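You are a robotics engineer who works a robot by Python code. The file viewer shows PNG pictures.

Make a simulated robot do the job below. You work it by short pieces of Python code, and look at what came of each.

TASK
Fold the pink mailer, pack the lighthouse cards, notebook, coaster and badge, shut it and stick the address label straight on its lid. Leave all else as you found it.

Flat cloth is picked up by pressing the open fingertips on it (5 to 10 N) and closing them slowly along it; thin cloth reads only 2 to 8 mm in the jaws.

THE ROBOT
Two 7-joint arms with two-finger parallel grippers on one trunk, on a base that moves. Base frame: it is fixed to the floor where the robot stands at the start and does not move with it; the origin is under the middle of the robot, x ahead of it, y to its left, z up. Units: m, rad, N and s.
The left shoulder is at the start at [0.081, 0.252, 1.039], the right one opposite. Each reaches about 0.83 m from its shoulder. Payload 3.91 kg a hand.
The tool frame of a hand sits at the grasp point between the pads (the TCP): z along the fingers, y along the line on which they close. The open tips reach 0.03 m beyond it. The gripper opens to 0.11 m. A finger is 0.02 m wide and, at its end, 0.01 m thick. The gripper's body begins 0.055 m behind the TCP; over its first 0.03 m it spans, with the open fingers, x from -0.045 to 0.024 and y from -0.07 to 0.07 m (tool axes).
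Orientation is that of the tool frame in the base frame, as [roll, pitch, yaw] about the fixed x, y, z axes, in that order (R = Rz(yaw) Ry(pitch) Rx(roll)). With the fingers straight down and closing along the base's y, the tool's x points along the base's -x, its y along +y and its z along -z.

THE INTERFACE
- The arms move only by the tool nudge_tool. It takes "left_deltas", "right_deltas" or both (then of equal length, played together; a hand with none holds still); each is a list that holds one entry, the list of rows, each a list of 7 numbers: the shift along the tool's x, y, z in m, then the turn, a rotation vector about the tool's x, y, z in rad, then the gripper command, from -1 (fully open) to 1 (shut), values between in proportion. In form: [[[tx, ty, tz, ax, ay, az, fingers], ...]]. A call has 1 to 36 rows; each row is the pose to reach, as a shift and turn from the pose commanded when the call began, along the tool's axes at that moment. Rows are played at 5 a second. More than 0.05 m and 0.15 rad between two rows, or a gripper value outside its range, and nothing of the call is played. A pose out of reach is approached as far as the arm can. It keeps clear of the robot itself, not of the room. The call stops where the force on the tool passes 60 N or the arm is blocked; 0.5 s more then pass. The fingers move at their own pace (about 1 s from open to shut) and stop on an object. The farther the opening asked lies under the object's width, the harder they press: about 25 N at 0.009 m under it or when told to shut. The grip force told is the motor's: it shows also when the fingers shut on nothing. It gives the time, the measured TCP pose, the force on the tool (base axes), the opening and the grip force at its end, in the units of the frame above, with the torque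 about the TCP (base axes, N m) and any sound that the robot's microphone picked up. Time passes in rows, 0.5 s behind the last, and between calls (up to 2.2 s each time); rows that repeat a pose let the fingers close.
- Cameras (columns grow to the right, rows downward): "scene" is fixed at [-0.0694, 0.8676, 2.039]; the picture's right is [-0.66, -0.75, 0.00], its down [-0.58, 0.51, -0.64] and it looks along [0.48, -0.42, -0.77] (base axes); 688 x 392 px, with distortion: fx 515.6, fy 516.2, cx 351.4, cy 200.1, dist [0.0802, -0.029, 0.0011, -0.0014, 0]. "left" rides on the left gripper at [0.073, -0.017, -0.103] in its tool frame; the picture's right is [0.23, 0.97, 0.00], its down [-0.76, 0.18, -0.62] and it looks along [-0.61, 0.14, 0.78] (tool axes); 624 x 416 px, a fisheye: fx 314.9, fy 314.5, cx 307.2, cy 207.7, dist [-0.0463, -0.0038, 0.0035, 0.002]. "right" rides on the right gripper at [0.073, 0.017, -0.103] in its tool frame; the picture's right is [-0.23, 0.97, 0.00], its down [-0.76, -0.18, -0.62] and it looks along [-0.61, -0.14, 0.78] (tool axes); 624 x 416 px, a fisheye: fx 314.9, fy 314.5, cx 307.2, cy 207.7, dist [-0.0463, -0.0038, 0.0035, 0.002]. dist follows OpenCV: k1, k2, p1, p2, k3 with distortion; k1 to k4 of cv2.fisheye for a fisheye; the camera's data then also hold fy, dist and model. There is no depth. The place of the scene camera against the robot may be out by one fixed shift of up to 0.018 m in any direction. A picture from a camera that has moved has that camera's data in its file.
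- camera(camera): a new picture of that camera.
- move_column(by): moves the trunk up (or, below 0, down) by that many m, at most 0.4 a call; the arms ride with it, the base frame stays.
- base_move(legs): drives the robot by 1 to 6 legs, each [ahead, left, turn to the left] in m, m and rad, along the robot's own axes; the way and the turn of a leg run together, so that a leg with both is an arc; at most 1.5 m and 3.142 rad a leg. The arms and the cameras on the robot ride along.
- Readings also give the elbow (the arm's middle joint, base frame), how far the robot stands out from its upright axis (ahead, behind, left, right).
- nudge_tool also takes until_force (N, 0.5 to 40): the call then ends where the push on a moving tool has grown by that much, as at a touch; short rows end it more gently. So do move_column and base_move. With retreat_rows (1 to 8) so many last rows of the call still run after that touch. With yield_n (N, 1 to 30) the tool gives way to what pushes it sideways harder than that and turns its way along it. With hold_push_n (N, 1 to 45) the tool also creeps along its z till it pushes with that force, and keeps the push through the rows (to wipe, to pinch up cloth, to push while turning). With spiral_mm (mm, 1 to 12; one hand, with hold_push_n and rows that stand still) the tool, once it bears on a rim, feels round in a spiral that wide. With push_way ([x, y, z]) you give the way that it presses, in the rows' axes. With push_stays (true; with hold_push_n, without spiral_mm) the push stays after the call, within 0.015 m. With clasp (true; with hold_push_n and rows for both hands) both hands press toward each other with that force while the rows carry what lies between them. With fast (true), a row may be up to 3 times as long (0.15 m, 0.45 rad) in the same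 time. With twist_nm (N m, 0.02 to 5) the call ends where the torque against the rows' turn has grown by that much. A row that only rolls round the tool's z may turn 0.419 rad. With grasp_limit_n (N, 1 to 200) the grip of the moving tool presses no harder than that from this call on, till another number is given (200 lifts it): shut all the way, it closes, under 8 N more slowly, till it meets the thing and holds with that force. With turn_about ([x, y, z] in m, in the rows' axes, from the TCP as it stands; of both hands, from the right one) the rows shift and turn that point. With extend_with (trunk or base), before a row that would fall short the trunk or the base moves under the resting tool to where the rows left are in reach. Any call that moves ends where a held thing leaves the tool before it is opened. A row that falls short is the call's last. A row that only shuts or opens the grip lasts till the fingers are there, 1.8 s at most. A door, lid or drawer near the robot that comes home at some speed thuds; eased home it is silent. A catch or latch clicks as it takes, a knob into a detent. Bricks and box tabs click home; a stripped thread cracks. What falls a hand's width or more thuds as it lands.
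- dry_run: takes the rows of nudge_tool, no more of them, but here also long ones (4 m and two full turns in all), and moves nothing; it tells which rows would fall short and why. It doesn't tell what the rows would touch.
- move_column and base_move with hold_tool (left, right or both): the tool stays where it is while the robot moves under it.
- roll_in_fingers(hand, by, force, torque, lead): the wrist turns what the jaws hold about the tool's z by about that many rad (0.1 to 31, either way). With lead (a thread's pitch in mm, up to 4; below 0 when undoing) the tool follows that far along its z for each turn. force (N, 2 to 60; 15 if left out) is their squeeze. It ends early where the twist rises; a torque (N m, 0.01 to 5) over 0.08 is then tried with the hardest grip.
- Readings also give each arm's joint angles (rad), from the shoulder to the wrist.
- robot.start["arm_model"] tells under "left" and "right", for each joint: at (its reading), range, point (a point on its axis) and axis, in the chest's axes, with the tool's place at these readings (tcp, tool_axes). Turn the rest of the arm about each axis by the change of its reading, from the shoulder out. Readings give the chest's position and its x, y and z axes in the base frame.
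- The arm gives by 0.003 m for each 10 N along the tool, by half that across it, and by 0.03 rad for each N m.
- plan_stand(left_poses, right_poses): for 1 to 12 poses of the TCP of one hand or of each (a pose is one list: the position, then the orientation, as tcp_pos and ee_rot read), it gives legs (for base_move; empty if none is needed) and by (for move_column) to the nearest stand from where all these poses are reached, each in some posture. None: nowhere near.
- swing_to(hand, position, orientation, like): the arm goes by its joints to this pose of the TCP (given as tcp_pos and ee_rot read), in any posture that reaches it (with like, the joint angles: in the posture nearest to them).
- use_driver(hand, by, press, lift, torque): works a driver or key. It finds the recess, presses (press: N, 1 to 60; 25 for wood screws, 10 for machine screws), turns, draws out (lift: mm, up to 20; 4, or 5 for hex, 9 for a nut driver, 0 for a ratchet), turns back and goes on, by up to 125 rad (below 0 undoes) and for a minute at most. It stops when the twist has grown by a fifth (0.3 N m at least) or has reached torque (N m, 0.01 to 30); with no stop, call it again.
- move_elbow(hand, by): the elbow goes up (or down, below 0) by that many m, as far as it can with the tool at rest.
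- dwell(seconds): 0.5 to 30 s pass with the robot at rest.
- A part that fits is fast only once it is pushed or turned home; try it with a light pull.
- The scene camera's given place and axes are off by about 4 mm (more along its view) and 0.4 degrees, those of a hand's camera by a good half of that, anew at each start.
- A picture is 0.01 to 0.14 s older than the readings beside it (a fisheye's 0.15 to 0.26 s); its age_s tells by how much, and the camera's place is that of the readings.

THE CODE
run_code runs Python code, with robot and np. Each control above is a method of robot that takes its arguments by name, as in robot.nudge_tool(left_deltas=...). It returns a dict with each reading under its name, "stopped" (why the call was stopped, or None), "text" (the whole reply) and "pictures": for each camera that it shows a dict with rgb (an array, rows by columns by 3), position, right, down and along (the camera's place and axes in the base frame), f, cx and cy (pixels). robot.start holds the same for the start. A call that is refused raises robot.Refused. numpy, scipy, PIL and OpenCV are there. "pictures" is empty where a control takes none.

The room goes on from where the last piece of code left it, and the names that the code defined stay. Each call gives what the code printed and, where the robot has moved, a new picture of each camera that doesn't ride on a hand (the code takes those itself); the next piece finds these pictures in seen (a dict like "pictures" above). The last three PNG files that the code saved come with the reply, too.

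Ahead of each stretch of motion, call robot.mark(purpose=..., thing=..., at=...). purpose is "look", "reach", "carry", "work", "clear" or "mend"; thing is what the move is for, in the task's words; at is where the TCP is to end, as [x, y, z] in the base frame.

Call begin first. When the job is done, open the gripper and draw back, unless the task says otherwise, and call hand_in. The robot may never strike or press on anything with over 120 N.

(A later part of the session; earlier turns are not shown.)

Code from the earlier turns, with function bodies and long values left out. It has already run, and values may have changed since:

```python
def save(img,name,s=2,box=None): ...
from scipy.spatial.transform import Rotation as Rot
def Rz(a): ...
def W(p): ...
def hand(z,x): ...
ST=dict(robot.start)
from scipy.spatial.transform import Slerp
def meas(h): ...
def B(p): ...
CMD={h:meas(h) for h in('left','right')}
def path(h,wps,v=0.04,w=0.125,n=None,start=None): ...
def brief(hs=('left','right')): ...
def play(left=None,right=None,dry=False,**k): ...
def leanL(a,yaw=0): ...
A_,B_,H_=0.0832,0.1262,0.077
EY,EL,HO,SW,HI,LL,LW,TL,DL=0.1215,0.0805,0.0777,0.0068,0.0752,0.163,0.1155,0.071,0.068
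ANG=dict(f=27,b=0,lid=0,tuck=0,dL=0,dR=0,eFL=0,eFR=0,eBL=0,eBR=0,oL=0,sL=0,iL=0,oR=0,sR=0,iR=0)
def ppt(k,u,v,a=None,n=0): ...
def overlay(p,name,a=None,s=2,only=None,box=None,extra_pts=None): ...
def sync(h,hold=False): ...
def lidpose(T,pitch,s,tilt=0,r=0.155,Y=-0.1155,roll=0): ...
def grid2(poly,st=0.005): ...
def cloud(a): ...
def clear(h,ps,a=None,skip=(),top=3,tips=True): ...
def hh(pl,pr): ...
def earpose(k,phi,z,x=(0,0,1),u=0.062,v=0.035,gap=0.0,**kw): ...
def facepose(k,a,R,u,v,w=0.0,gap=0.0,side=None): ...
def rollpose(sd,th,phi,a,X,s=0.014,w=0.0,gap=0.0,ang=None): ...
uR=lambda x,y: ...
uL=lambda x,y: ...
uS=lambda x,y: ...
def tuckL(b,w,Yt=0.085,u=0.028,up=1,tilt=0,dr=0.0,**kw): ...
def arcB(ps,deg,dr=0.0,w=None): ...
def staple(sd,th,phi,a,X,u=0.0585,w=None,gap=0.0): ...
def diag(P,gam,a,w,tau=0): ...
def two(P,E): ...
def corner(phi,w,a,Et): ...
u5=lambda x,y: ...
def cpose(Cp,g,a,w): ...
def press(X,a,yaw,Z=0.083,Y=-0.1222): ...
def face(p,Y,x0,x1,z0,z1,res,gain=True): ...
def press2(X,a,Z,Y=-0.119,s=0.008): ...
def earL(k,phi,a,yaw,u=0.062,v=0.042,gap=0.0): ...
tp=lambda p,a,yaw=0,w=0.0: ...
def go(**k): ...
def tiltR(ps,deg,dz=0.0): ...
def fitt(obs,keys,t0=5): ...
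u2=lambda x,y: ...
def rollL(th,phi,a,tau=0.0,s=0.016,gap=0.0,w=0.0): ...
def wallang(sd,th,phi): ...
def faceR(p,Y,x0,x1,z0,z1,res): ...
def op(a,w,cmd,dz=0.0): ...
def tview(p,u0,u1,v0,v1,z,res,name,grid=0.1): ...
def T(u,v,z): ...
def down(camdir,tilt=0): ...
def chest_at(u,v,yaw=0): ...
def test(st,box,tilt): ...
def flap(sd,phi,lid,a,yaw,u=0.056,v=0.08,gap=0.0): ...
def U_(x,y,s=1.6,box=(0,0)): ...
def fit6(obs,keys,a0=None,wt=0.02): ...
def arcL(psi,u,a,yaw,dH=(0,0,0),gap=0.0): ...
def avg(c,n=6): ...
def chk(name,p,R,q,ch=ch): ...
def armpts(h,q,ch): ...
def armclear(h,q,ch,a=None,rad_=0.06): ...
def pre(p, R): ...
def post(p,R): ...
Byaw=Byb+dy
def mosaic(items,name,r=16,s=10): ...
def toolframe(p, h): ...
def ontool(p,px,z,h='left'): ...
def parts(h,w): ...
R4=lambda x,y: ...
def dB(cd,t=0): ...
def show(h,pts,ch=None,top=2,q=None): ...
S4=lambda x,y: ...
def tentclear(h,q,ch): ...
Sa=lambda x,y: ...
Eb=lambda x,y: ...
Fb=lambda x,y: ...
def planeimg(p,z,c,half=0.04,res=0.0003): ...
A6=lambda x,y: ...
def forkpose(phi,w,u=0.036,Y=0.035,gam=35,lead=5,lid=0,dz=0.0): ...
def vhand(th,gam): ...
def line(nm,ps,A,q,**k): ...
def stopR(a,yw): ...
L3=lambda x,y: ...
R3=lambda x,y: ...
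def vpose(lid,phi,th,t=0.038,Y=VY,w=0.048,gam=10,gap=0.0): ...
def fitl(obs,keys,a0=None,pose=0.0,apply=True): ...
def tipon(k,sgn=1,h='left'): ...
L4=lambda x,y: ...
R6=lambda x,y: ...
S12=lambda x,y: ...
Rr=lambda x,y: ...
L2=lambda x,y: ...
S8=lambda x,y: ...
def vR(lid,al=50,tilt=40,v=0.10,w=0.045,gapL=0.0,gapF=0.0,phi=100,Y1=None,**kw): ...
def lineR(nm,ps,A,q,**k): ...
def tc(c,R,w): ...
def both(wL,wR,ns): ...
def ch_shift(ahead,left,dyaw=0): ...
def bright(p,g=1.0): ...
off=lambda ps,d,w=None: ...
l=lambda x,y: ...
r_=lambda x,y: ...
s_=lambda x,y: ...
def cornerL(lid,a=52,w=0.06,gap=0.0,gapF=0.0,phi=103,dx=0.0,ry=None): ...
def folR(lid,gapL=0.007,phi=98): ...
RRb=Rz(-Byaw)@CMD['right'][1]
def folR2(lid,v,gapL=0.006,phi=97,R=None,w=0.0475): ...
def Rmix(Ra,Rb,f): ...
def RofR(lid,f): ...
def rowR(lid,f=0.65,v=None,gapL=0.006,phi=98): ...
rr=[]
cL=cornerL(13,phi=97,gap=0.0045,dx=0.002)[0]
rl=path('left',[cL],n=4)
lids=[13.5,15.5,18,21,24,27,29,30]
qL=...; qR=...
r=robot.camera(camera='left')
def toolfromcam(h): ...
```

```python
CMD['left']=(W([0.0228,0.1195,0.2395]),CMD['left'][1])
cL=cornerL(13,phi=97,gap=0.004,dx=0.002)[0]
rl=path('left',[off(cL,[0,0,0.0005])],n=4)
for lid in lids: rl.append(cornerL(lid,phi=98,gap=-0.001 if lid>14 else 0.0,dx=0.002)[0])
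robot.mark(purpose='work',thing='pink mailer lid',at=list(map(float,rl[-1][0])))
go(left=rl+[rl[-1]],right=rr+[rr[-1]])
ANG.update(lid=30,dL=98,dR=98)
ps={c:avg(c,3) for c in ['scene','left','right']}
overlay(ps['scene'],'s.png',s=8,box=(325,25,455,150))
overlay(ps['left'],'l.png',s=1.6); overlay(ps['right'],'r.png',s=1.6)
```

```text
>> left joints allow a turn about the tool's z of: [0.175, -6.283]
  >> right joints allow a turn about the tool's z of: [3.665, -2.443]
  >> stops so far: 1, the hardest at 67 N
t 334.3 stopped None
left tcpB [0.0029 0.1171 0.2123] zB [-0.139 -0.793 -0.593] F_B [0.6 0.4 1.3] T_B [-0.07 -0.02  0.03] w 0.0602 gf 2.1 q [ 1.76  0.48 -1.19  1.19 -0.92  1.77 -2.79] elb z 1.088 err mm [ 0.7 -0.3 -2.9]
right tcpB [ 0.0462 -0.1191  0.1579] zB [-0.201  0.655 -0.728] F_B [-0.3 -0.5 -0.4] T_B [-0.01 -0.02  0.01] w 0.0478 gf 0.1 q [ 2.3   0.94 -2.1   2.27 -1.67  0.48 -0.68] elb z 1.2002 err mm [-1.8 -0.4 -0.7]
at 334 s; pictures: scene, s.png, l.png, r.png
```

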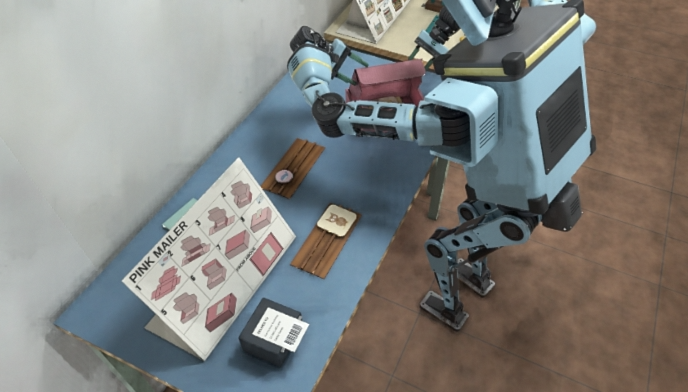

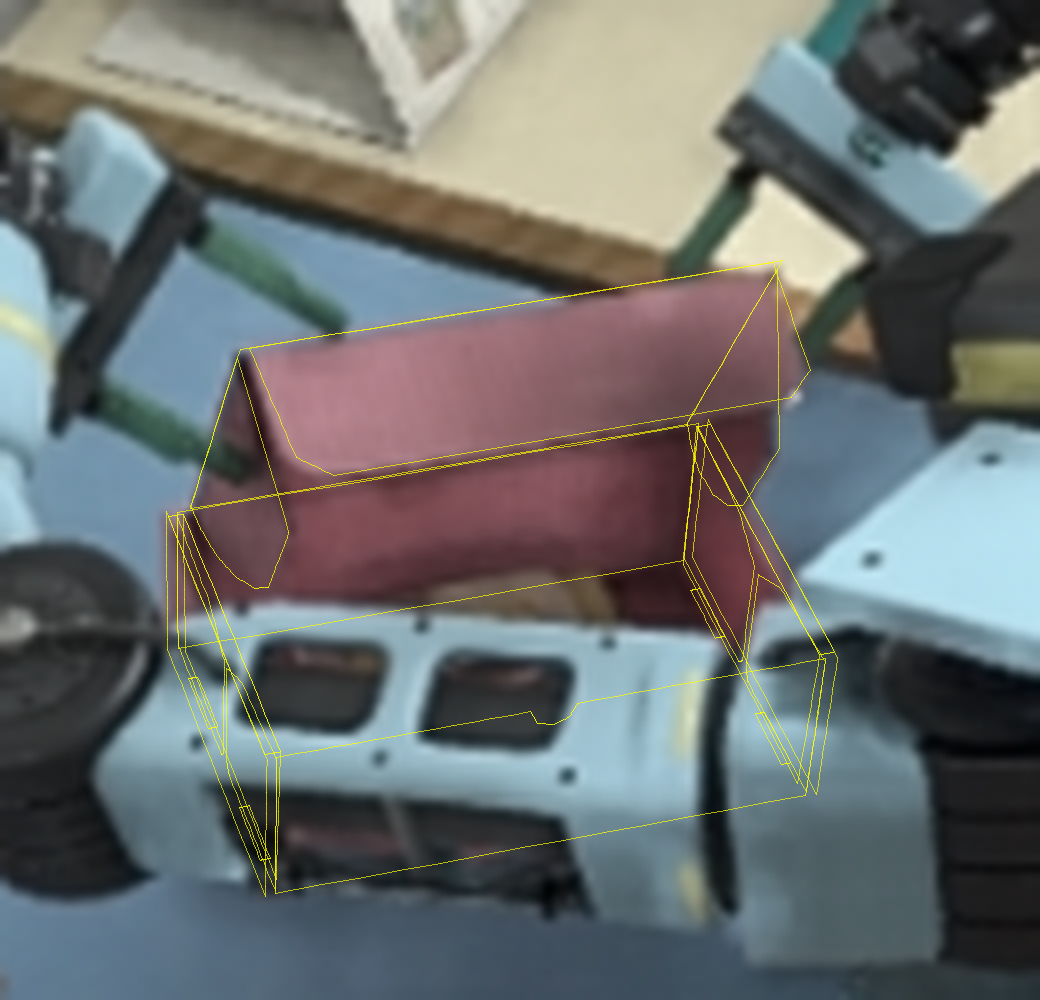

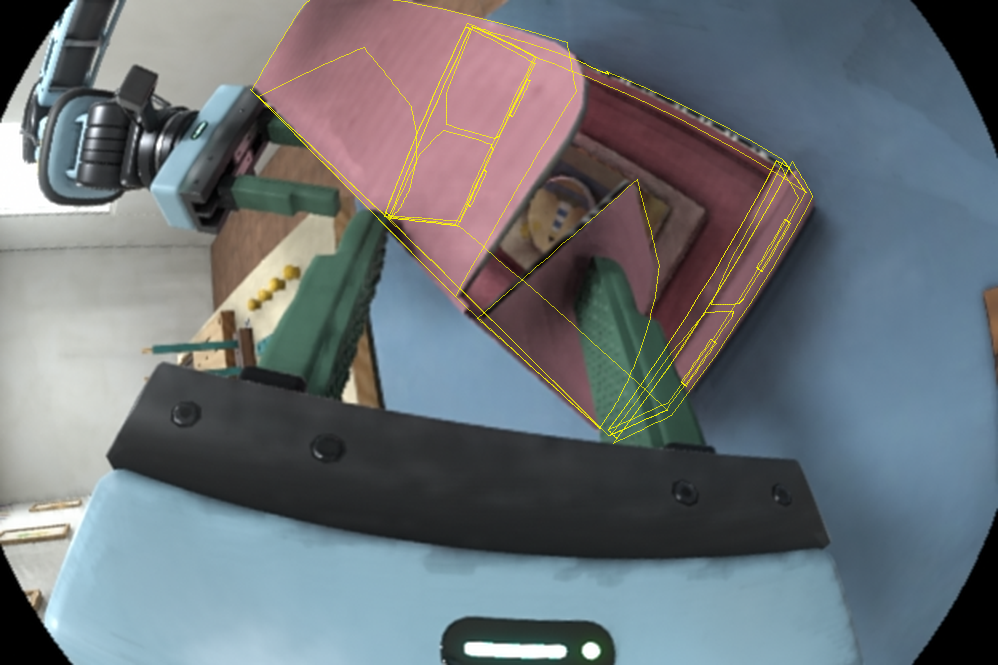

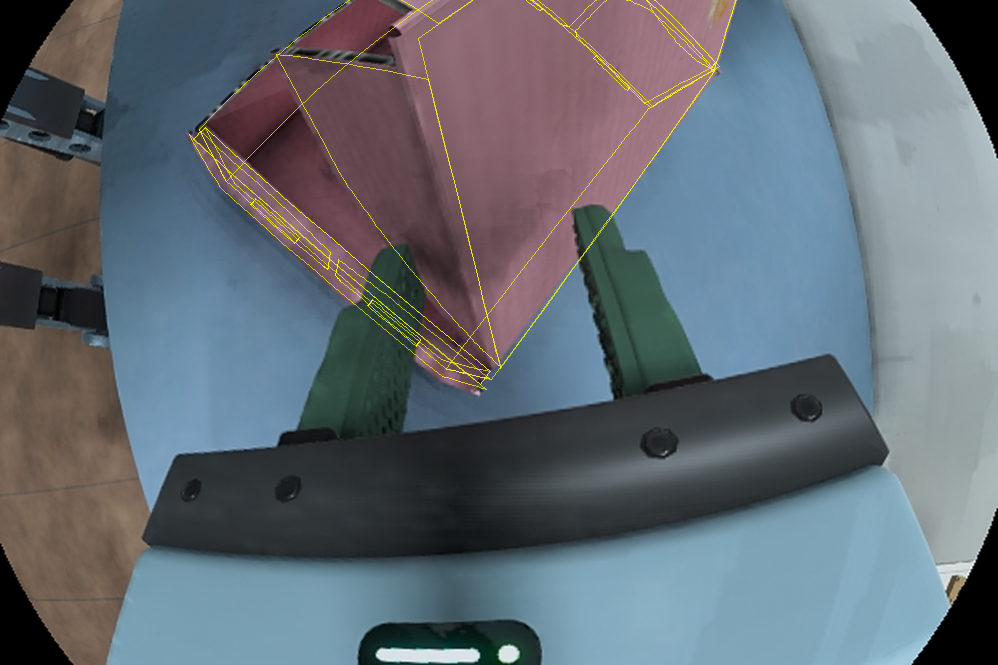

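```python
def topR(lid,v=0.078,Y=-0.025,gap=0.0,R=None):
    A=dict(ANG,lid=lid); R=RtopR if R is None else R
    return facepose('lid',A,R,v,Y,gap=gap),A
RtopR=hand([-0.17,0.42,-0.89],[-0.93,0.1,0.3])
rl=[];rr=[];lidsL=[33,37,41,45,49,53,56.5,59,60]
for lid in lidsL: rl.append(cornerL(lid,phi=97,gap=0.002,dx=0.001,ry=13)[0])
for lid in lidsL[:4]: rr.append(rowR(lid,gapL=0.007,phi=97)[0])
pt,A60=topR(60,gap=0.001)
a1=(rr[-1][0]+Rz(Byaw)@np.array([0.004,-0.012,0.022]),Rmix(rr[-1][1],pt[1],0.25),0.03)
a2=off(topR(60,gap=0.02,Y=-0.075)[0],[0,0,0]); a2=(a2[0],Rmix(rr[-1][1],pt[1],0.8),0.0)
a3=topR(60,gap=0.009,Y=-0.03)[0]
rr+=path('right',[a1,a2,a3,pt],n=11,start=rr[-1])
ll=lidsL+[60]*(len(rr)-len(lidsL)); rl+= [rl[-1]]*(len(rr)-len(rl))
qL=np.array(ST['left_joint angles']); qR=np.array(ST['right_joint angles'])
for i,(lid,a,b) in enumerate(zip(ll,rl,rr)):
    A=dict(ANG,lid=lid,dL=95,dR=92 if i>3 else 97)
    if i<9: qL=line('L',a,A,qL)
    qR=lineR('   R w%.3f'%b[2],b,A,qR); print('          ',hh(a,b))
RpL=leanL(47,30)
for lid,phi,t in((60,71,.042),(60,90,.042),(60,106,.042),(66,106,.042),(72,104,.04)):
    A=dict(ANG,lid=lid,tuck=phi,dL=90,dR=90); a=facepose('tuck',A,RpL,t,0.015); qL=line('Lt',a,A,qL); print('          ',hh(a,topR(lid)[0]), 'tuck tip',ppt('tuck',TL,0,A).round(4))
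```

```text
L [-0.006  0.118  0.214] tip+/dL -0 tip-/lid 3 tip-/tuck 3 forearm/lid 125 [ 1.76  0.51 -1.19  1.25 -0.92  1.75 -2.78] 
   R w0.048 [ 0.043 -0.119  0.16 ] tip-/dR 1 tip+/lid 7 fin-/dR 12 tip-/lid 16 forearm/lid 114 [ 2.3   0.94 -2.1   2.3  -1.76  0.5  -0.61] 
           hands tip-/tip+ 165
L [-0.015  0.117  0.207] tip+/dL -0 tip-/lid 3 tip-/tuck 3 forearm/lid 126 [ 1.74  0.54 -1.19  1.29 -0.93  1.73 -2.78] 
   R w0.048 [ 0.035 -0.119  0.161] tip-/dR 1 tip+/lid 7 fin-/dR 12 tip-/lid 15 forearm/lid 117 [ 2.3   0.93 -2.09  2.33 -1.86  0.52 -0.53] 
           hands tip-/tip+ 162
L [-0.024  0.117  0.2  ] tip+/dL -0 tip-/lid 3 tip-/tuck 3 forearm/lid 126 [ 1.72  0.57 -1.19  1.34 -0.93  1.72 -2.78] 
   R w0.048 [ 0.028 -0.119  0.161] tip-/dR 1 tip+/lid 7 fin-/dR 12 tip-/lid 15 forearm/lid 120 [ 2.29  0.92 -2.08  2.36 -1.94  0.54 -0.48] 
           hands tip-/tip+ 159
L [-0.032  0.117  0.192] tip+/dL -1 tip-/lid 3 tip-/tuck 3 forearm/lid 126 [ 1.7   0.59 -1.19  1.37 -0.93  1.7  -2.78] 
   R w0.048 [ 0.02  -0.118  0.16 ] tip-/dR 0 tip+/lid 7 fin-/dR 12 tip-/lid 15 forearm/lid 124 [ 2.28  0.92 -2.07  2.38 -2.01  0.55 -0.44] 
           hands tip-/tip+ 157
L [-0.04   0.117  0.184] tip+/dL -1 tip-/lid 3 tip-/tuck 3 forearm/lid 127 [ 1.68  0.61 -1.19  1.41 -0.94  1.69 -2.79] 
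   R w0.039 [ 0.022 -0.127  0.174] tip-/dR 4 tip-/lid 5 fin-/lid 19 fin-/dR 19 forearm/lid 147 [ 2.37  0.93 -2.1   2.39 -1.87  0.57 -0.56] 
           hands tip-/tip+ 165
L [-0.047  0.116  0.175] tip+/dL -0 tip-/lid 3 tip-/tuck 3 forearm/lid 127 [ 1.66  0.63 -1.19  1.43 -0.94  1.68 -2.79] 
   R w0.031 [ 0.024 -0.13   0.181] tip-/dR 13 tip-/lid 13 fin-/dR 32 fin-/lid 32 forearm/lid 164 [ 2.42  0.93 -2.11  2.39 -1.76  0.59 -0.65] 
           hands tip-/tip+ 172
L [-0.053  0.116  0.167] tip+/dL 0 tip-/tuck 3 tip-/lid 3 forearm/lid 127 [ 1.64  0.65 -1.2   1.45 -0.95  1.66 -2.8 ] 
   R w0.025 [ 0.024 -0.128  0.181] tip-/dR 18 tip-/lid 18 tip+/lid 36 fin-/dR 36 forearm/lid 171 [ 2.43  0.9  -2.12  2.36 -1.7   0.6  -0.7 ] 
           hands tip-/tip+ 173
L [-0.057  0.116  0.161] tip+/dL 0 tip-/tuck 3 tip-/lid 3 forearm/lid 127 [ 1.63  0.66 -1.2   1.47 -0.95  1.66 -2.81] 
   R w0.018 [ 0.027 -0.12   0.178] tip-/lid 20 tip-/dR 20 fin-/dR 36 fin-/lid 36 forearm/dR 173 [ 2.43  0.85 -2.11  2.32 -1.65  0.62 -0.76] 
           hands tip-/tip+ 170
L [-0.058  0.116  0.159] tip+/dL -0 tip-/tuck 3 tip-/lid 3 forearm/lid 127 [ 1.62  0.66 -1.2   1.47 -0.96  1.65 -2.81] 
   R w0.012 [ 0.03  -0.109  0.174] tip-/lid 22 tip-/dR 24 tip+/lid 34 fin-/lid 34 forearm/lid 169 [ 2.42  0.8  -2.11  2.27 -1.6   0.63 -0.81] 
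           hands tip-/tip+ 164
   R w0.006 [ 0.033 -0.097  0.17 ] tip-/lid 21 tip+/lid 29 tip-/dR 32 fin-/lid 34 forearm/dR 163 [ 2.41  0.75 -2.1   2.22 -1.55  0.65 -0.86] 
           hands tip-/tip+ 157
   R w0.000 [ 0.034 -0.086  0.167] tip-/lid 20 tip+/lid 25 fin-/lid 33 fin-/dR 39 forearm/lid 159 [ 2.4   0.69 -2.09  2.17 -1.51  0.67 -0.9 ] 
           hands tip-/tip+ 151
   R w0.000 [ 0.034 -0.073  0.165] tip-/lid 18 tip+/lid 22 fin-/lid 31 fin+/lid 39 forearm/lid 154 [ 2.39  0.65 -2.08  2.12 -1.48  0.68 -0.92] 
           hands tip-/tip+ 140
   R w0.000 [ 0.033 -0.058  0.162] tip-/lid 15 tip+/lid 20 fin-/lid 29 fin+/lid 36 forearm/lid 150 [ 2.38  0.59 -2.07  2.08 -1.46  0.69 -0.94] 
           hands tip-/tip+ 128
   R w0.000 [ 0.03  -0.045  0.159] tip-/lid 11 tip+/lid 15 fin-/lid 25 fin+/lid 32 forearm/dR 145 [ 2.36  0.54 -2.06  2.03 -1.44  0.7  -0.95] 
           hands tip-/tip+ 117
   R w0.000 [ 0.025 -0.037  0.151] tip-/lid 2 tip+/lid 6 fin-/lid 15 fin+/lid 22 forearm/dR 136 [ 2.35  0.51 -2.06  2.01 -1.46  0.69 -0.93] 
           hands tip-/fin+ 109
Lt [-0.106  0.033  0.16 ] tip+/tuck 1 tip-/tuck 3 fin+/tuck 13 forearm/lid 119 [ 1.54  0.99 -1.24  2.24 -1.42  0.94 -2.13] 
           hands body/cam 80 tuck tip [-0.1115  0.      0.1139]
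Lt [-0.097  0.033  0.148] tip+/tuck 1 tip-/tuck 1 fin+/tuck 13 forearm/lid 104 [ 1.52  0.96 -1.26  2.2  -1.43  0.93 -2.15] 
           hands body/cam 79 tuck tip [-0.0935  0.      0.099 ]
Lt [-0.089  0.033  0.142] tip-/tuck 2 tip+/tuck 2 fin-/tuck 10 forearm/lid 94 [ 1.52  0.93 -1.26  2.17 -1.44  0.93 -2.16] 
           hands body/cam 79 tuck tip [-0.0751  0.      0.0916]
Lt [-0.093  0.033  0.125] tip-/tuck 1 tip+/tuck 3 fin-/tuck 8 forearm/lid 91 [ 1.48  0.94 -1.28  2.17 -1.47  0.9  -2.18] 
           hands body/body 83 tuck tip [-0.0756  0.      0.075 ]
Lt [-0.097  0.033  0.11 ] tip-/tuck 2 tip+/tuck 3 tip+/f 5 forearm/lid 90 [ 1.45  0.95 -1.3   2.17 -1.49  0.88 -2.21] 
           hands body/body 84 tuck tip [-0.0768  0.      0.0585]
at 334 s; pictures: none, as the robot has not moved
```

```python
robot.mark(purpose='work',thing='pink mailer lid',at=list(map(float,rl[-1][0])))
go(left=rl+[rl[-1]],right=rr+[rr[-1]])
ANG.update(lid=60,dL=95,dR=88)
ps={c:avg(c,3) for c in ['scene','left','right']}
overlay(ps['scene'],'s.png',s=8,box=(325,25,455,150))
overlay(ps['left'],'l.png',s=1.6); overlay(ps['right'],'r.png',s=1.6)
```

```text
>> left joints allow a turn about the tool's z of: [0.175, -6.283]
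  >> right joints allow a turn about the tool's z of: [4.538, -2.094]
  >> stops so far: 1, the hardest at 67 N
t 337.7 stopped None
left tcpB [-0.0578  0.1145  0.1571] zB [-0.138 -0.788 -0.6  ] F_B [ 0.6 -0.1  1.3] T_B [-0.06 -0.02  0.  ] w 0.0601 gf 0.3 q [ 1.64  0.66 -1.22  1.46 -0.95  1.65 -2.82] elb z 1.0579 err mm [ 0.6 -1.5 -1.5]
right tcpB [ 0.0234 -0.0372  0.1501] zB [-0.173  0.421 -0.891] F_B [ 0.1 -0.   0.5] T_B [ 0.03 -0.01  0.01] w 0.0001 gf 19.6 q [ 2.37  0.5  -2.08  2.01 -1.44  0.68 -0.94] elb z 1.2415 err mm [-1.4 -0.2 -0.7]
at 338 s; pictures: scene, s.png, l.png, r.png
```

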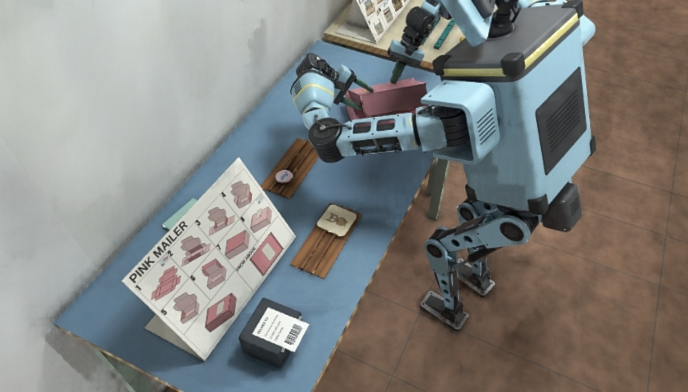

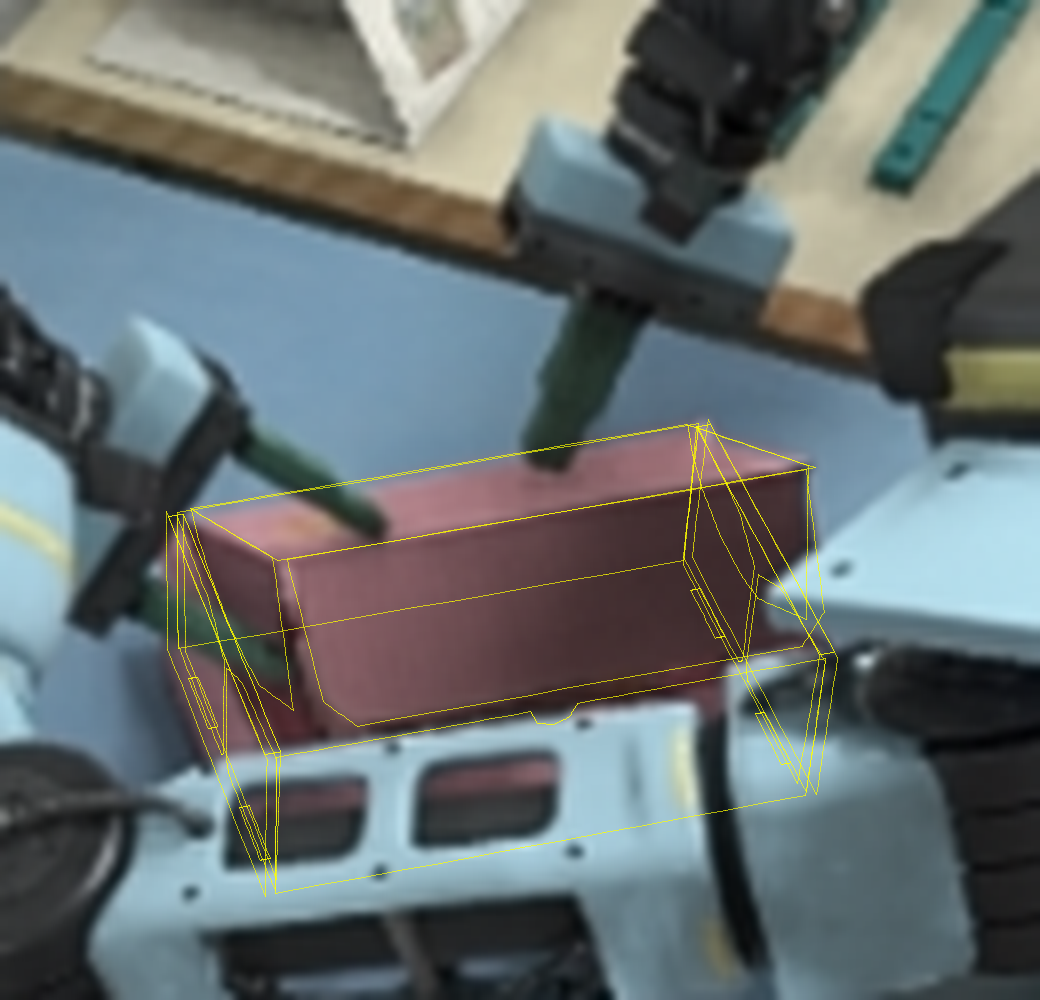

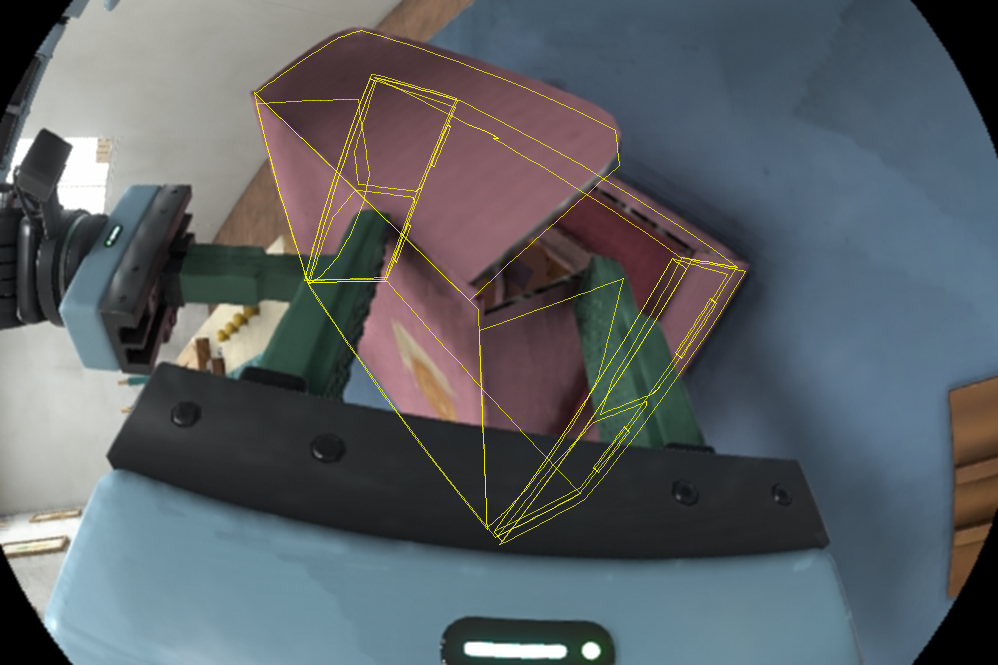

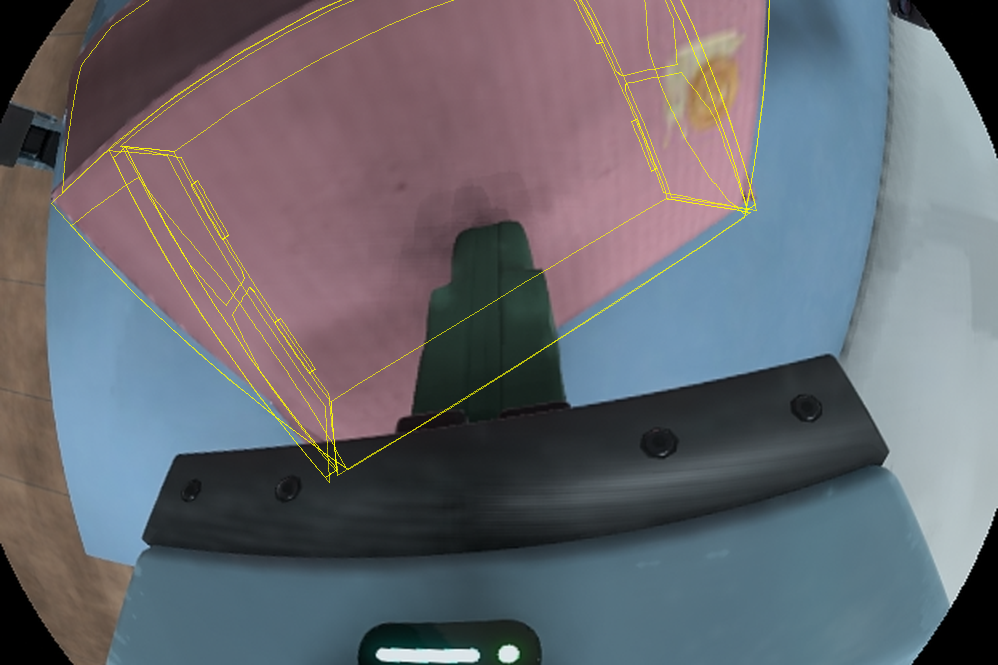

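```python
sync('left'); print(B(CMD['left'][0]))
def tuckL(lid,phi,t=0.042,gap=0.0,Y=0.01):
    A=dict(ANG,lid=lid,tuck=phi,dL=88,dR=88); return facepose('tuck',A,RpL,t,Y,gap=gap),A
p0,R0c=CMD['left']; f0=tuckL(59,71)[0]
w1=(p0+Rz(Byaw)@np.array([-0.012,0.024,0.026]),Rmix(R0c,f0[1],0.15),0.04)
w2=tc([-0.105,0.075,0.165],Rz(-Byaw)@Rmix(R0c,f0[1],0.7),0.0)
w3=tuckL(59,71,gap=0.012,Y=0.02)[0]
rl=path('left',[w1,w2,w3,f0],v=0.03,w=0.1); n0=len(rl)
phis=[78,86,94,101,106,108]
rl+=[tuckL(59.5,ph)[0] for ph in phis]
qL=np.array(ST['left_joint angles'])
for ph,a in zip([71]*n0+phis,rl):
    qL=line('w%.3f'%a[2],a,dict(ANG,lid=59,tuck=ph,dL=88,dR=88),qL); print('      ',hh(a,(*CMD['right'],0)))
play(left=rl,dry=True)
```

```text
[-0.0579  0.1144  0.1568]
w0.044 [-0.069  0.137  0.181] tip-/tuck 14 tip-/lid 14 tip+/tuck 17 forearm/lid 157 [ 1.66  0.74 -1.18  1.51 -0.93  1.64 -2.78] 
       hands tip-/body 130
w0.031 [-0.074  0.135  0.183] tip+/tuck 12 tip-/tuck 12 tip-/lid 12 forearm/lid 159 [ 1.65  0.8  -1.17  1.61 -0.95  1.55 -2.72] 
       hands tip-/body 135
w0.018 [-0.089  0.121  0.184] tip+/tuck 7 tip-/tuck 17 tip-/lid 19 forearm/lid 154 [ 1.62  0.89 -1.16  1.77 -0.98  1.41 -2.64] 
       hands tip-/body 140
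w0.006 [-0.106  0.103  0.184] tip+/tuck 18 tip-/tuck 24 fin+/tuck 28 forearm/lid 151 [ 1.59  0.98 -1.15  1.94 -1.04  1.27 -2.53] 
       hands body/body 139
w0.000 [-0.115  0.083  0.183] tip+/tuck 23 tip-/tuck 27 fin+/tuck 34 forearm/lid 148 [ 1.57  1.03 -1.16  2.08 -1.12  1.14 -2.41] 
       hands body/cam 124
w0.000 [-0.116  0.05   0.176] tip+/tuck 18 tip-/tuck 21 fin+/tuck 30 forearm/lid 137 [ 1.57  1.03 -1.2   2.21 -1.28  1.01 -2.23] 
       hands body/cam 97
w0.000 [-0.105  0.028  0.163] tip+/tuck 1 tip-/tuck 3 fin+/tuck 13 forearm/lid 118 [ 1.56  0.98 -1.25  2.24 -1.42  0.94 -2.11] 
       hands body/cam 75
w0.000 [-0.103  0.028  0.157] tip+/tuck 0 tip-/tuck 3 fin+/tuck 12 forearm/lid 112 [ 1.55  0.97 -1.26  2.23 -1.43  0.94 -2.12] 
       hands body/cam 76
w0.000 [-0.099  0.028  0.152] tip+/tuck 0 tip-/tuck 2 fin+/tuck 13 forearm/lid 106 [ 1.55  0.96 -1.26  2.22 -1.43  0.93 -2.12] 
       hands body/cam 75
w0.000 [-0.094  0.028  0.148] tip+/tuck 0 tip-/tuck 1 fin+/tuck 13 forearm/lid 100 [ 1.54  0.94 -1.27  2.2  -1.44  0.93 -2.13] 
       hands body/cam 75
w0.000 [-0.091  0.028  0.145] tip-/tuck 1 tip+/tuck 1 fin-/tuck 11 forearm/lid 96 [ 1.54  0.93 -1.27  2.19 -1.44  0.93 -2.14] 
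       hands body/cam 75
w0.000 [-0.088  0.028  0.143] tip-/tuck 1 tip+/tuck 2 fin-/tuck 10 forearm/lid 93 [ 1.54  0.92 -1.27  2.18 -1.45  0.93 -2.14] 
       hands body/cam 75
w0.000 [-0.087  0.028  0.143] tip-/tuck 1 tip+/tuck 3 fin-/tuck 10 forearm/lid 92 [ 1.54  0.92 -1.27  2.17 -1.45  0.93 -2.14] 
       hands body/cam 75
13 rows: every row is in reach
at 338 s; pictures: scene
```

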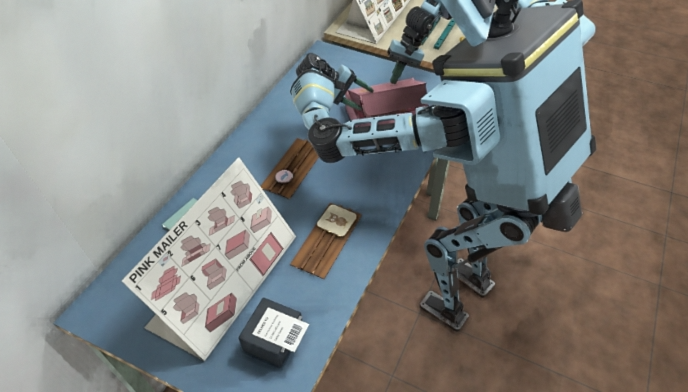

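```python
w1=(p0+Rz(Byaw)@np.array([-0.012,0.03,0.03]),Rmix(R0c,f0[1],0.15),0.02)
w2=tc([-0.108,0.085,0.168],Rz(-Byaw)@Rmix(R0c,f0[1],0.65),0.0)
rl=path('left',[w1,w2,w3],v=0.028,w=0.1)+[tuckL(59,71,gap=0.002)[0]]; n0=len(rl)
rl+=[tuckL(59.5,ph)[0] for ph in phis]
for a in rl[:n0]: print(clear('left',(a[0],a[1],min(a[2]+0.015,0.06)),dict(ANG,lid=58)))
robot.mark(purpose='work',thing='pink mailer tuck flap',at=list(map(float,rl[-1][0])))
go(left=rl+[rl[-1]]); brief(['right'])
ANG.update(lid=59.5,dL=88,tuck=108)
ps={c:avg(c,3) for c in ['scene','left','right']}
overlay(ps['scene'],'s.png',s=8,box=(325,25,455,150))
overlay(ps['left'],'l.png',s=1.6); overlay(ps['right'],'r.png',s=1.6)
```

```text
tip-/tuck 14 tip-/lid 14 tip+/tuck 21
tip-/lid 14 tip-/tuck 14 tip+/tuck 20
tip+/tuck 12 tip-/tuck 19 tip-/lid 21
tip+/tuck 18 tip-/tuck 29 fin+/tuck 31
tip+/tuck 23 tip-/tuck 32 fin+/tuck 33
tip+/tuck 18 tip-/tuck 27 fin+/tuck 30
tip+/tuck 8 tip-/tuck 16 fin+/tuck 20
tip+/tuck -1 tip-/tuck 7 fin+/tuck 11
  >> left joints allow a turn about the tool's z of: [0.873, -5.236]
  >> stops so far: 1, the hardest at 67 N
t 340.8 stopped None
left tcpB [-0.0879  0.0295  0.1441] zB [ 0.362 -0.637 -0.681] F_B [-2.   0.4 -0.2] T_B [ 0.04  0.08 -0.09] w 0.0001 gf 19.5 q [ 1.54  0.93 -1.28  2.17 -1.44  0.93 -2.15] elb z 1.0559 err mm [-0.5  1.5  1.6]
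right tcpB [ 0.0244 -0.0363  0.1507] zB [-0.173  0.421 -0.89 ] F_B [ 0.8 -0.4  4.2] T_B [0.1  0.15 0.01] w 0.0001 gf 20.2 q [ 2.37  0.5  -2.08  2.01 -1.44  0.68 -0.94] elb z 1.2454 err mm [-0.4  0.6 -0.1]
at 341 s; pictures: scene, s.png, l.png, r.png
```

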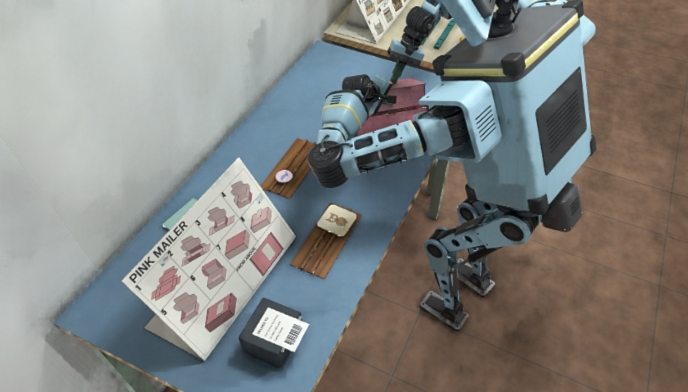

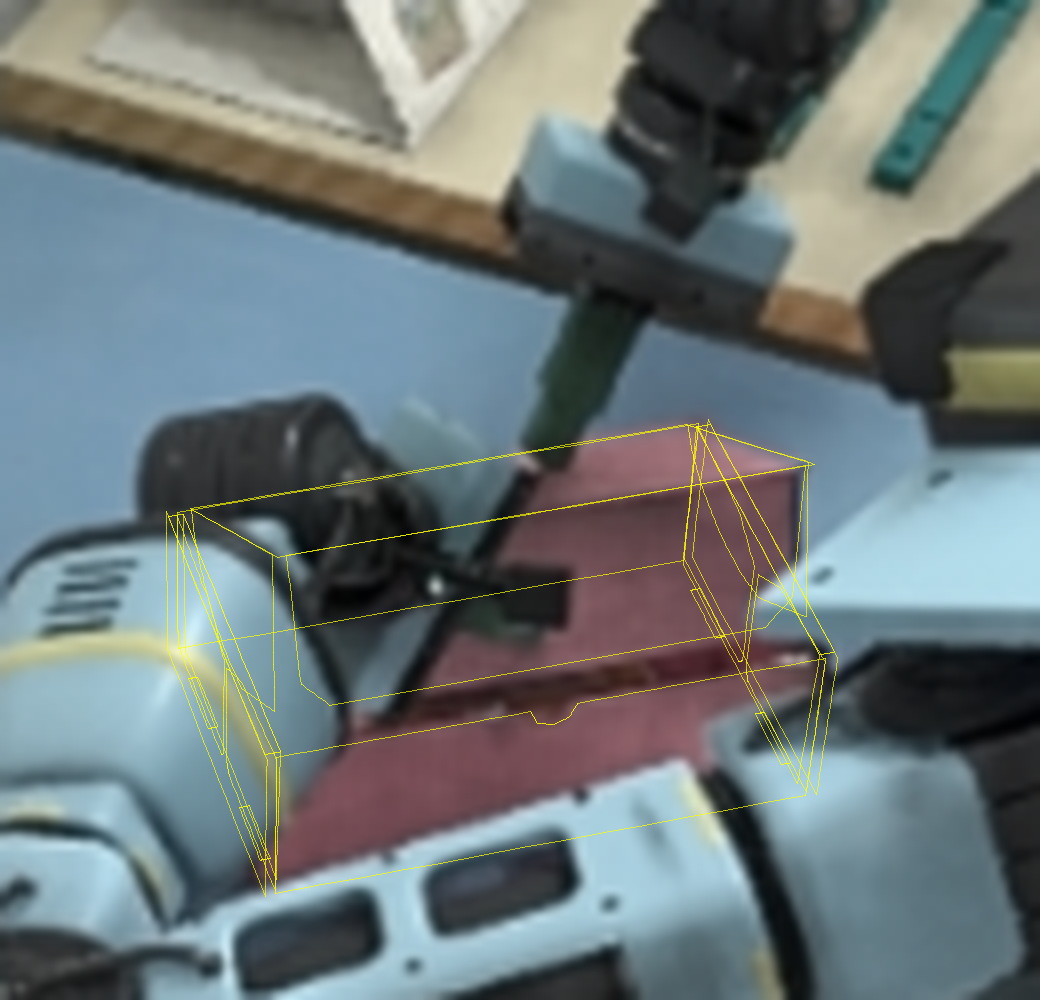

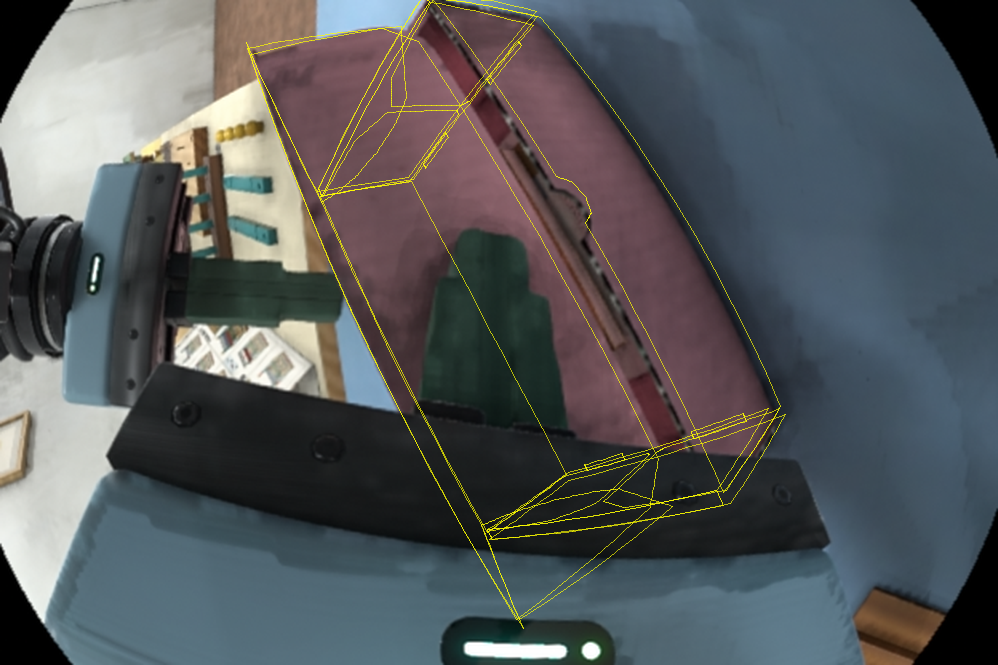

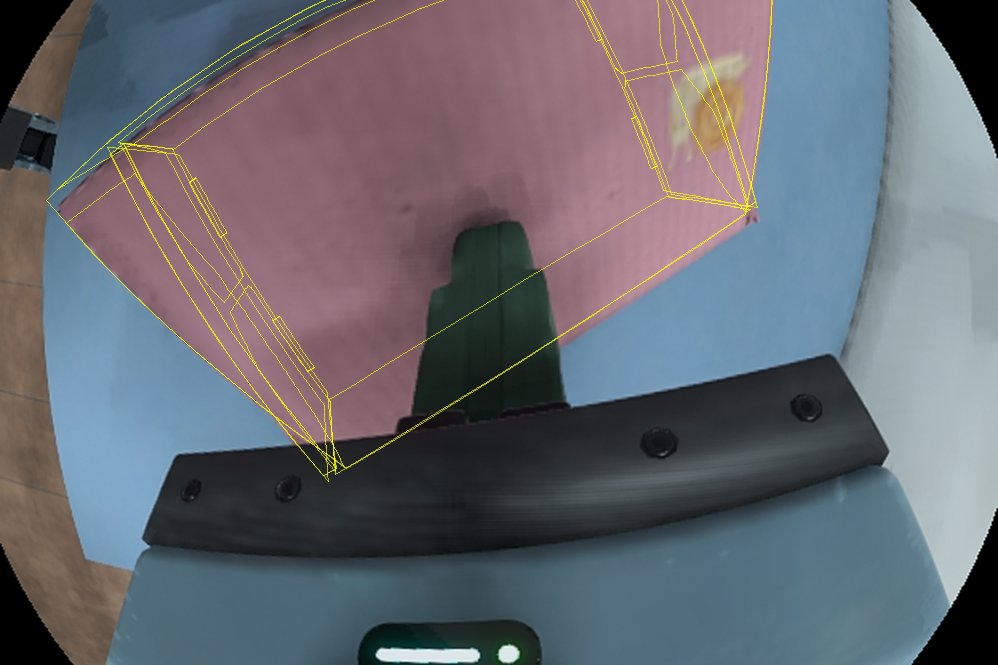

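```python
save(bright(ps['left'],0.65),'l.png',s=3.2,box=(140,0,510,310))
save(bright(ps['right'],0.8),'r.png',s=2.5,box=(0,0,520,300))
save(bright(ps['scene'],0.7),'s.png',s=10,box=(350,65,440,140))
```

```text
at 341 s; pictures: l.png, r.png, s.png
```

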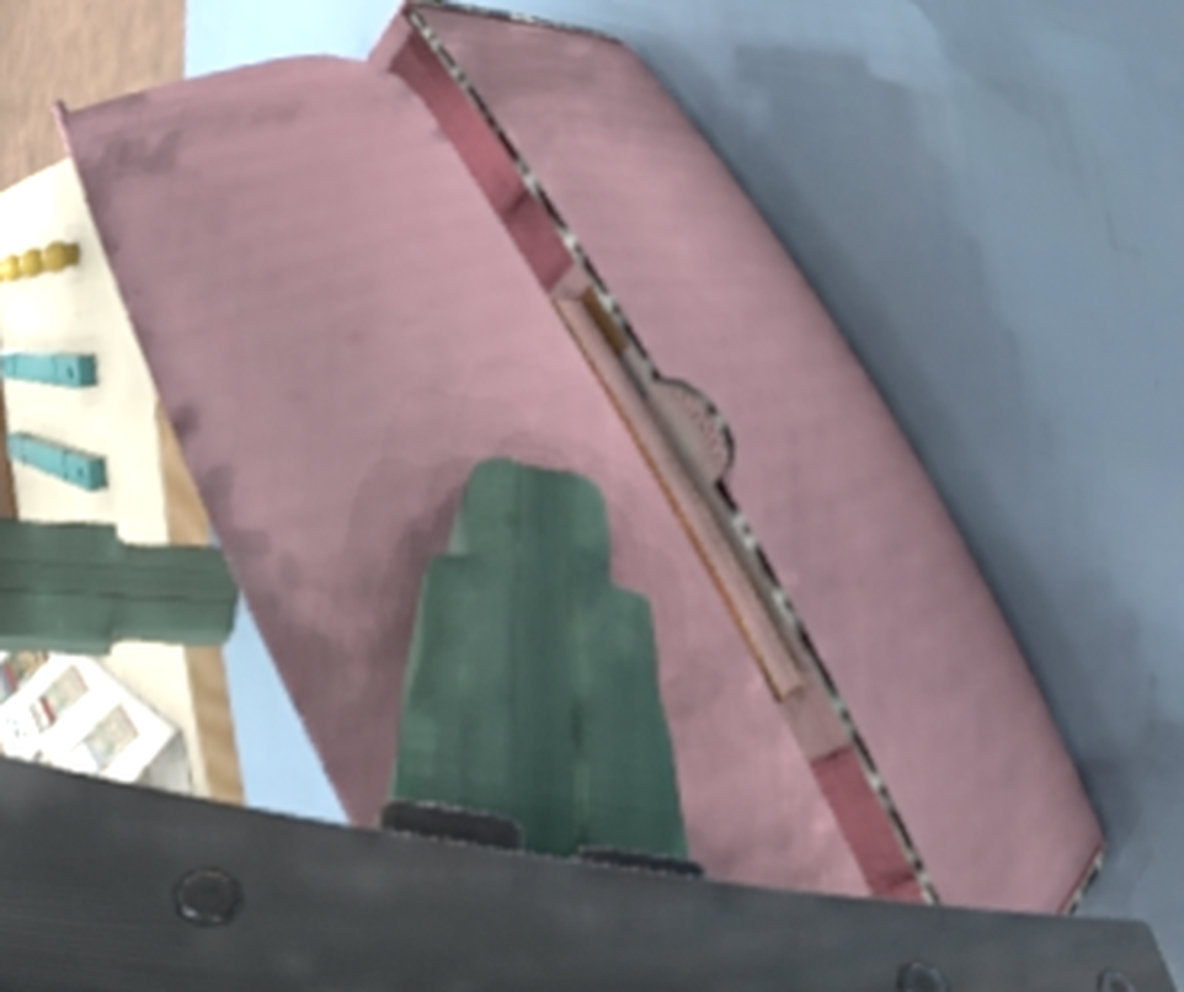

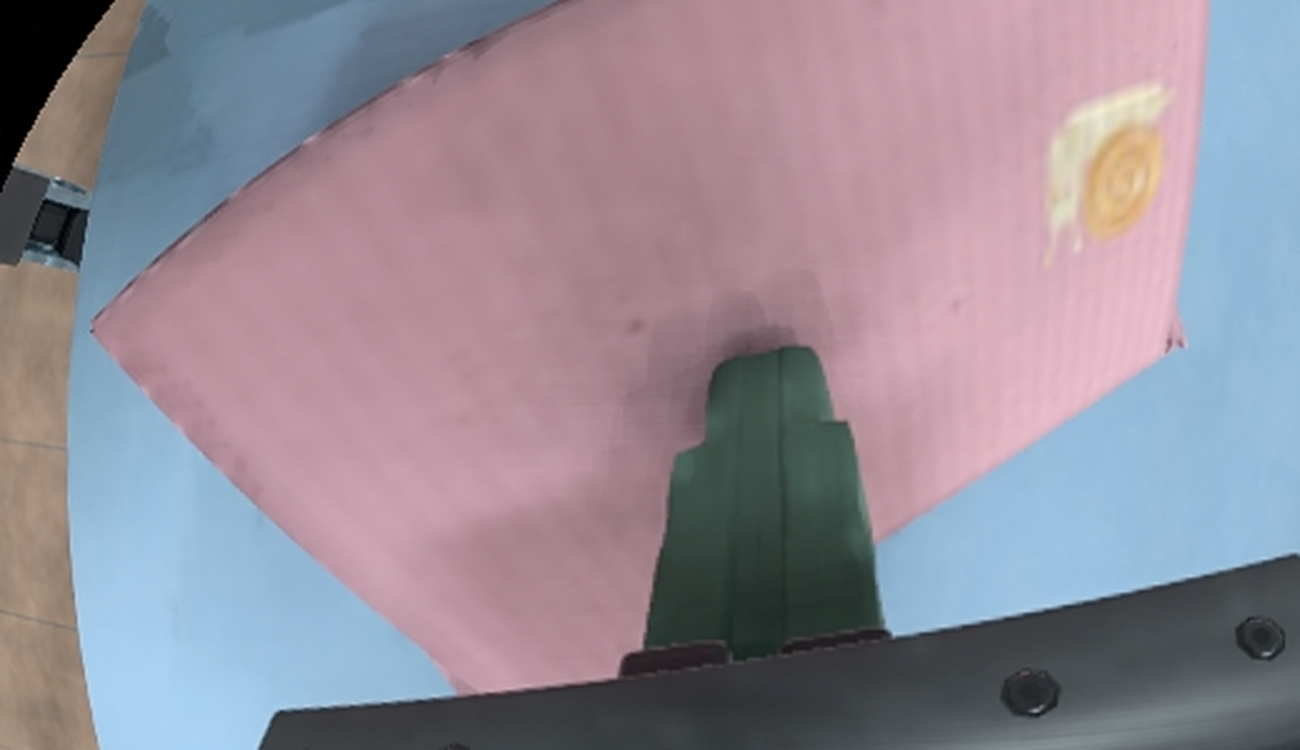

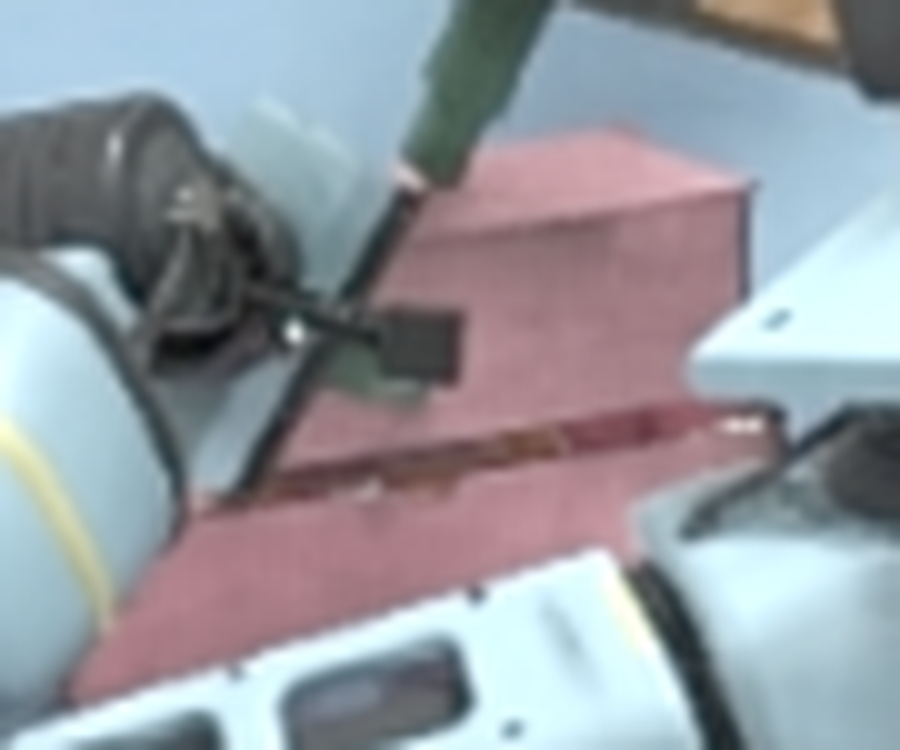

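```python
pl,pr,pS=ps['left'],ps['right'],ps['scene']
l=lambda x,y:U_(x,y,3.2,(140,0)); r_=lambda x,y:U_(x,y,2.5,(0,0)); s_=lambda x,y:U_(x,y,10,(350,65))
TV=(-.1,.1)
obs=[(pl,l(655,376),'f',H_,-0.0105),(pl,l(720,484),'f',H_,0.0105),(pl,l(530,183),'f',H_,(-.12,.12)),(pl,l(925,888),'f',H_,(-.12,.12)),(pl,l(412,10),'f',H_,-0.1215),
(pl,l(1103,848),'f',0,0.1215,-0.001),(pl,l(625,43),'f',0,-0.1215,-0.001),(pl,l(900,440),'f',0,(-.12,.12),-0.001),
(pl,l(60,103),'lid',LL,-LW),(pl,l(235,585),'lid',LL,(-LW,LW),-0.001),(pl,l(340,810),'lid',LL,(-LW,LW),-0.001),
(pl,l(500,213),'tuck',TL,TV),(pl,l(660,497),'tuck',TL,TV),(pl,l(812,765),'tuck',TL,TV),
(pr,r_(91,327),'lid',LL,-LW),(pr,r_(320,135),'lid',LL,(-LW,LW)),(pr,r_(560,2),'lid',LL,(-LW,LW)),(pr,r_(1168,350),'lid',0,LW),(pr,r_(900,527),'lid',0,(-LW,LW)),(pr,r_(1205,60),'lid',(0,LL),LW),(pr,r_(300,548),'lid',(0,LL),-LW),
(pS,s_(500,432),'tuck',TL,TV),(pS,s_(755,185),'lid',LL,-LW),(pS,s_(600,465),'f',H_,(-.12,.12))]
fitl(obs,['lid','tuck','f'],pose=0.01,apply=False)
fitl(obs,['lid','tuck'],pose=0.01)
print('tip',ppt('tuck',TL,0).round(4),'wall top',ppt('f',H_,0).round(4),'radius',np.linalg.norm(ppt('tuck',TL,0)-ppt('lid',0,0)),np.linalg.norm(ppt('f',H_,0)-ppt('lid',0,0)))
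print(clear('left',(*meas('left'),0)),clear('right',(*meas('right'),0)))
overlay(ps['left'],'l.png',s=3.2,box=(140,0,510,310),only=['f','tuck','lid'])
```

```text
pose [ 5.36  1.19 -0.65] {'lid': 60.4, 'tuck': 100.0, 'f': 90.2} res [-0.2  0.2 -3.  -3.8  0.5  0.3 -0.3  0.  -1.4 -6.1  1.7  1.1  1.3 -1.9 -0.8 -0.4 -0.3 -0.9  1.6 -0.8  1.5 -2.9 -0.6 -1.3  0.6  1.1 -1.  -2.3 -3.2 -0.1  0.5
 -0.3 -1.8]
pose [ 5.25  1.2  -0.63] {'lid': 60.4, 'tuck': 100.1} res [-0.4  0.4 -3.3 -3.6  0.2  0.  -0.5  0.3 -1.3 -6.2  1.8  1.   1.5 -2.  -0.9 -0.5 -0.3 -0.9  1.6 -0.8  1.4 -2.9 -0.4 -1.1  0.6  0.9 -0.9 -2.2 -3.2 -0.1  0.5
 -0.3 -1.8]
tip [-0.0823  0.      0.0925] wall top [-0.0825  0.      0.0782] radius 0.16600715726706505 0.16573000180811082
tip-/tuck 2 tip+/tuck 3 fin-/tuck 13 tip-/lid 0 tip+/lid 3 fin-/lid 13
at 341 s; pictures: l.png
```

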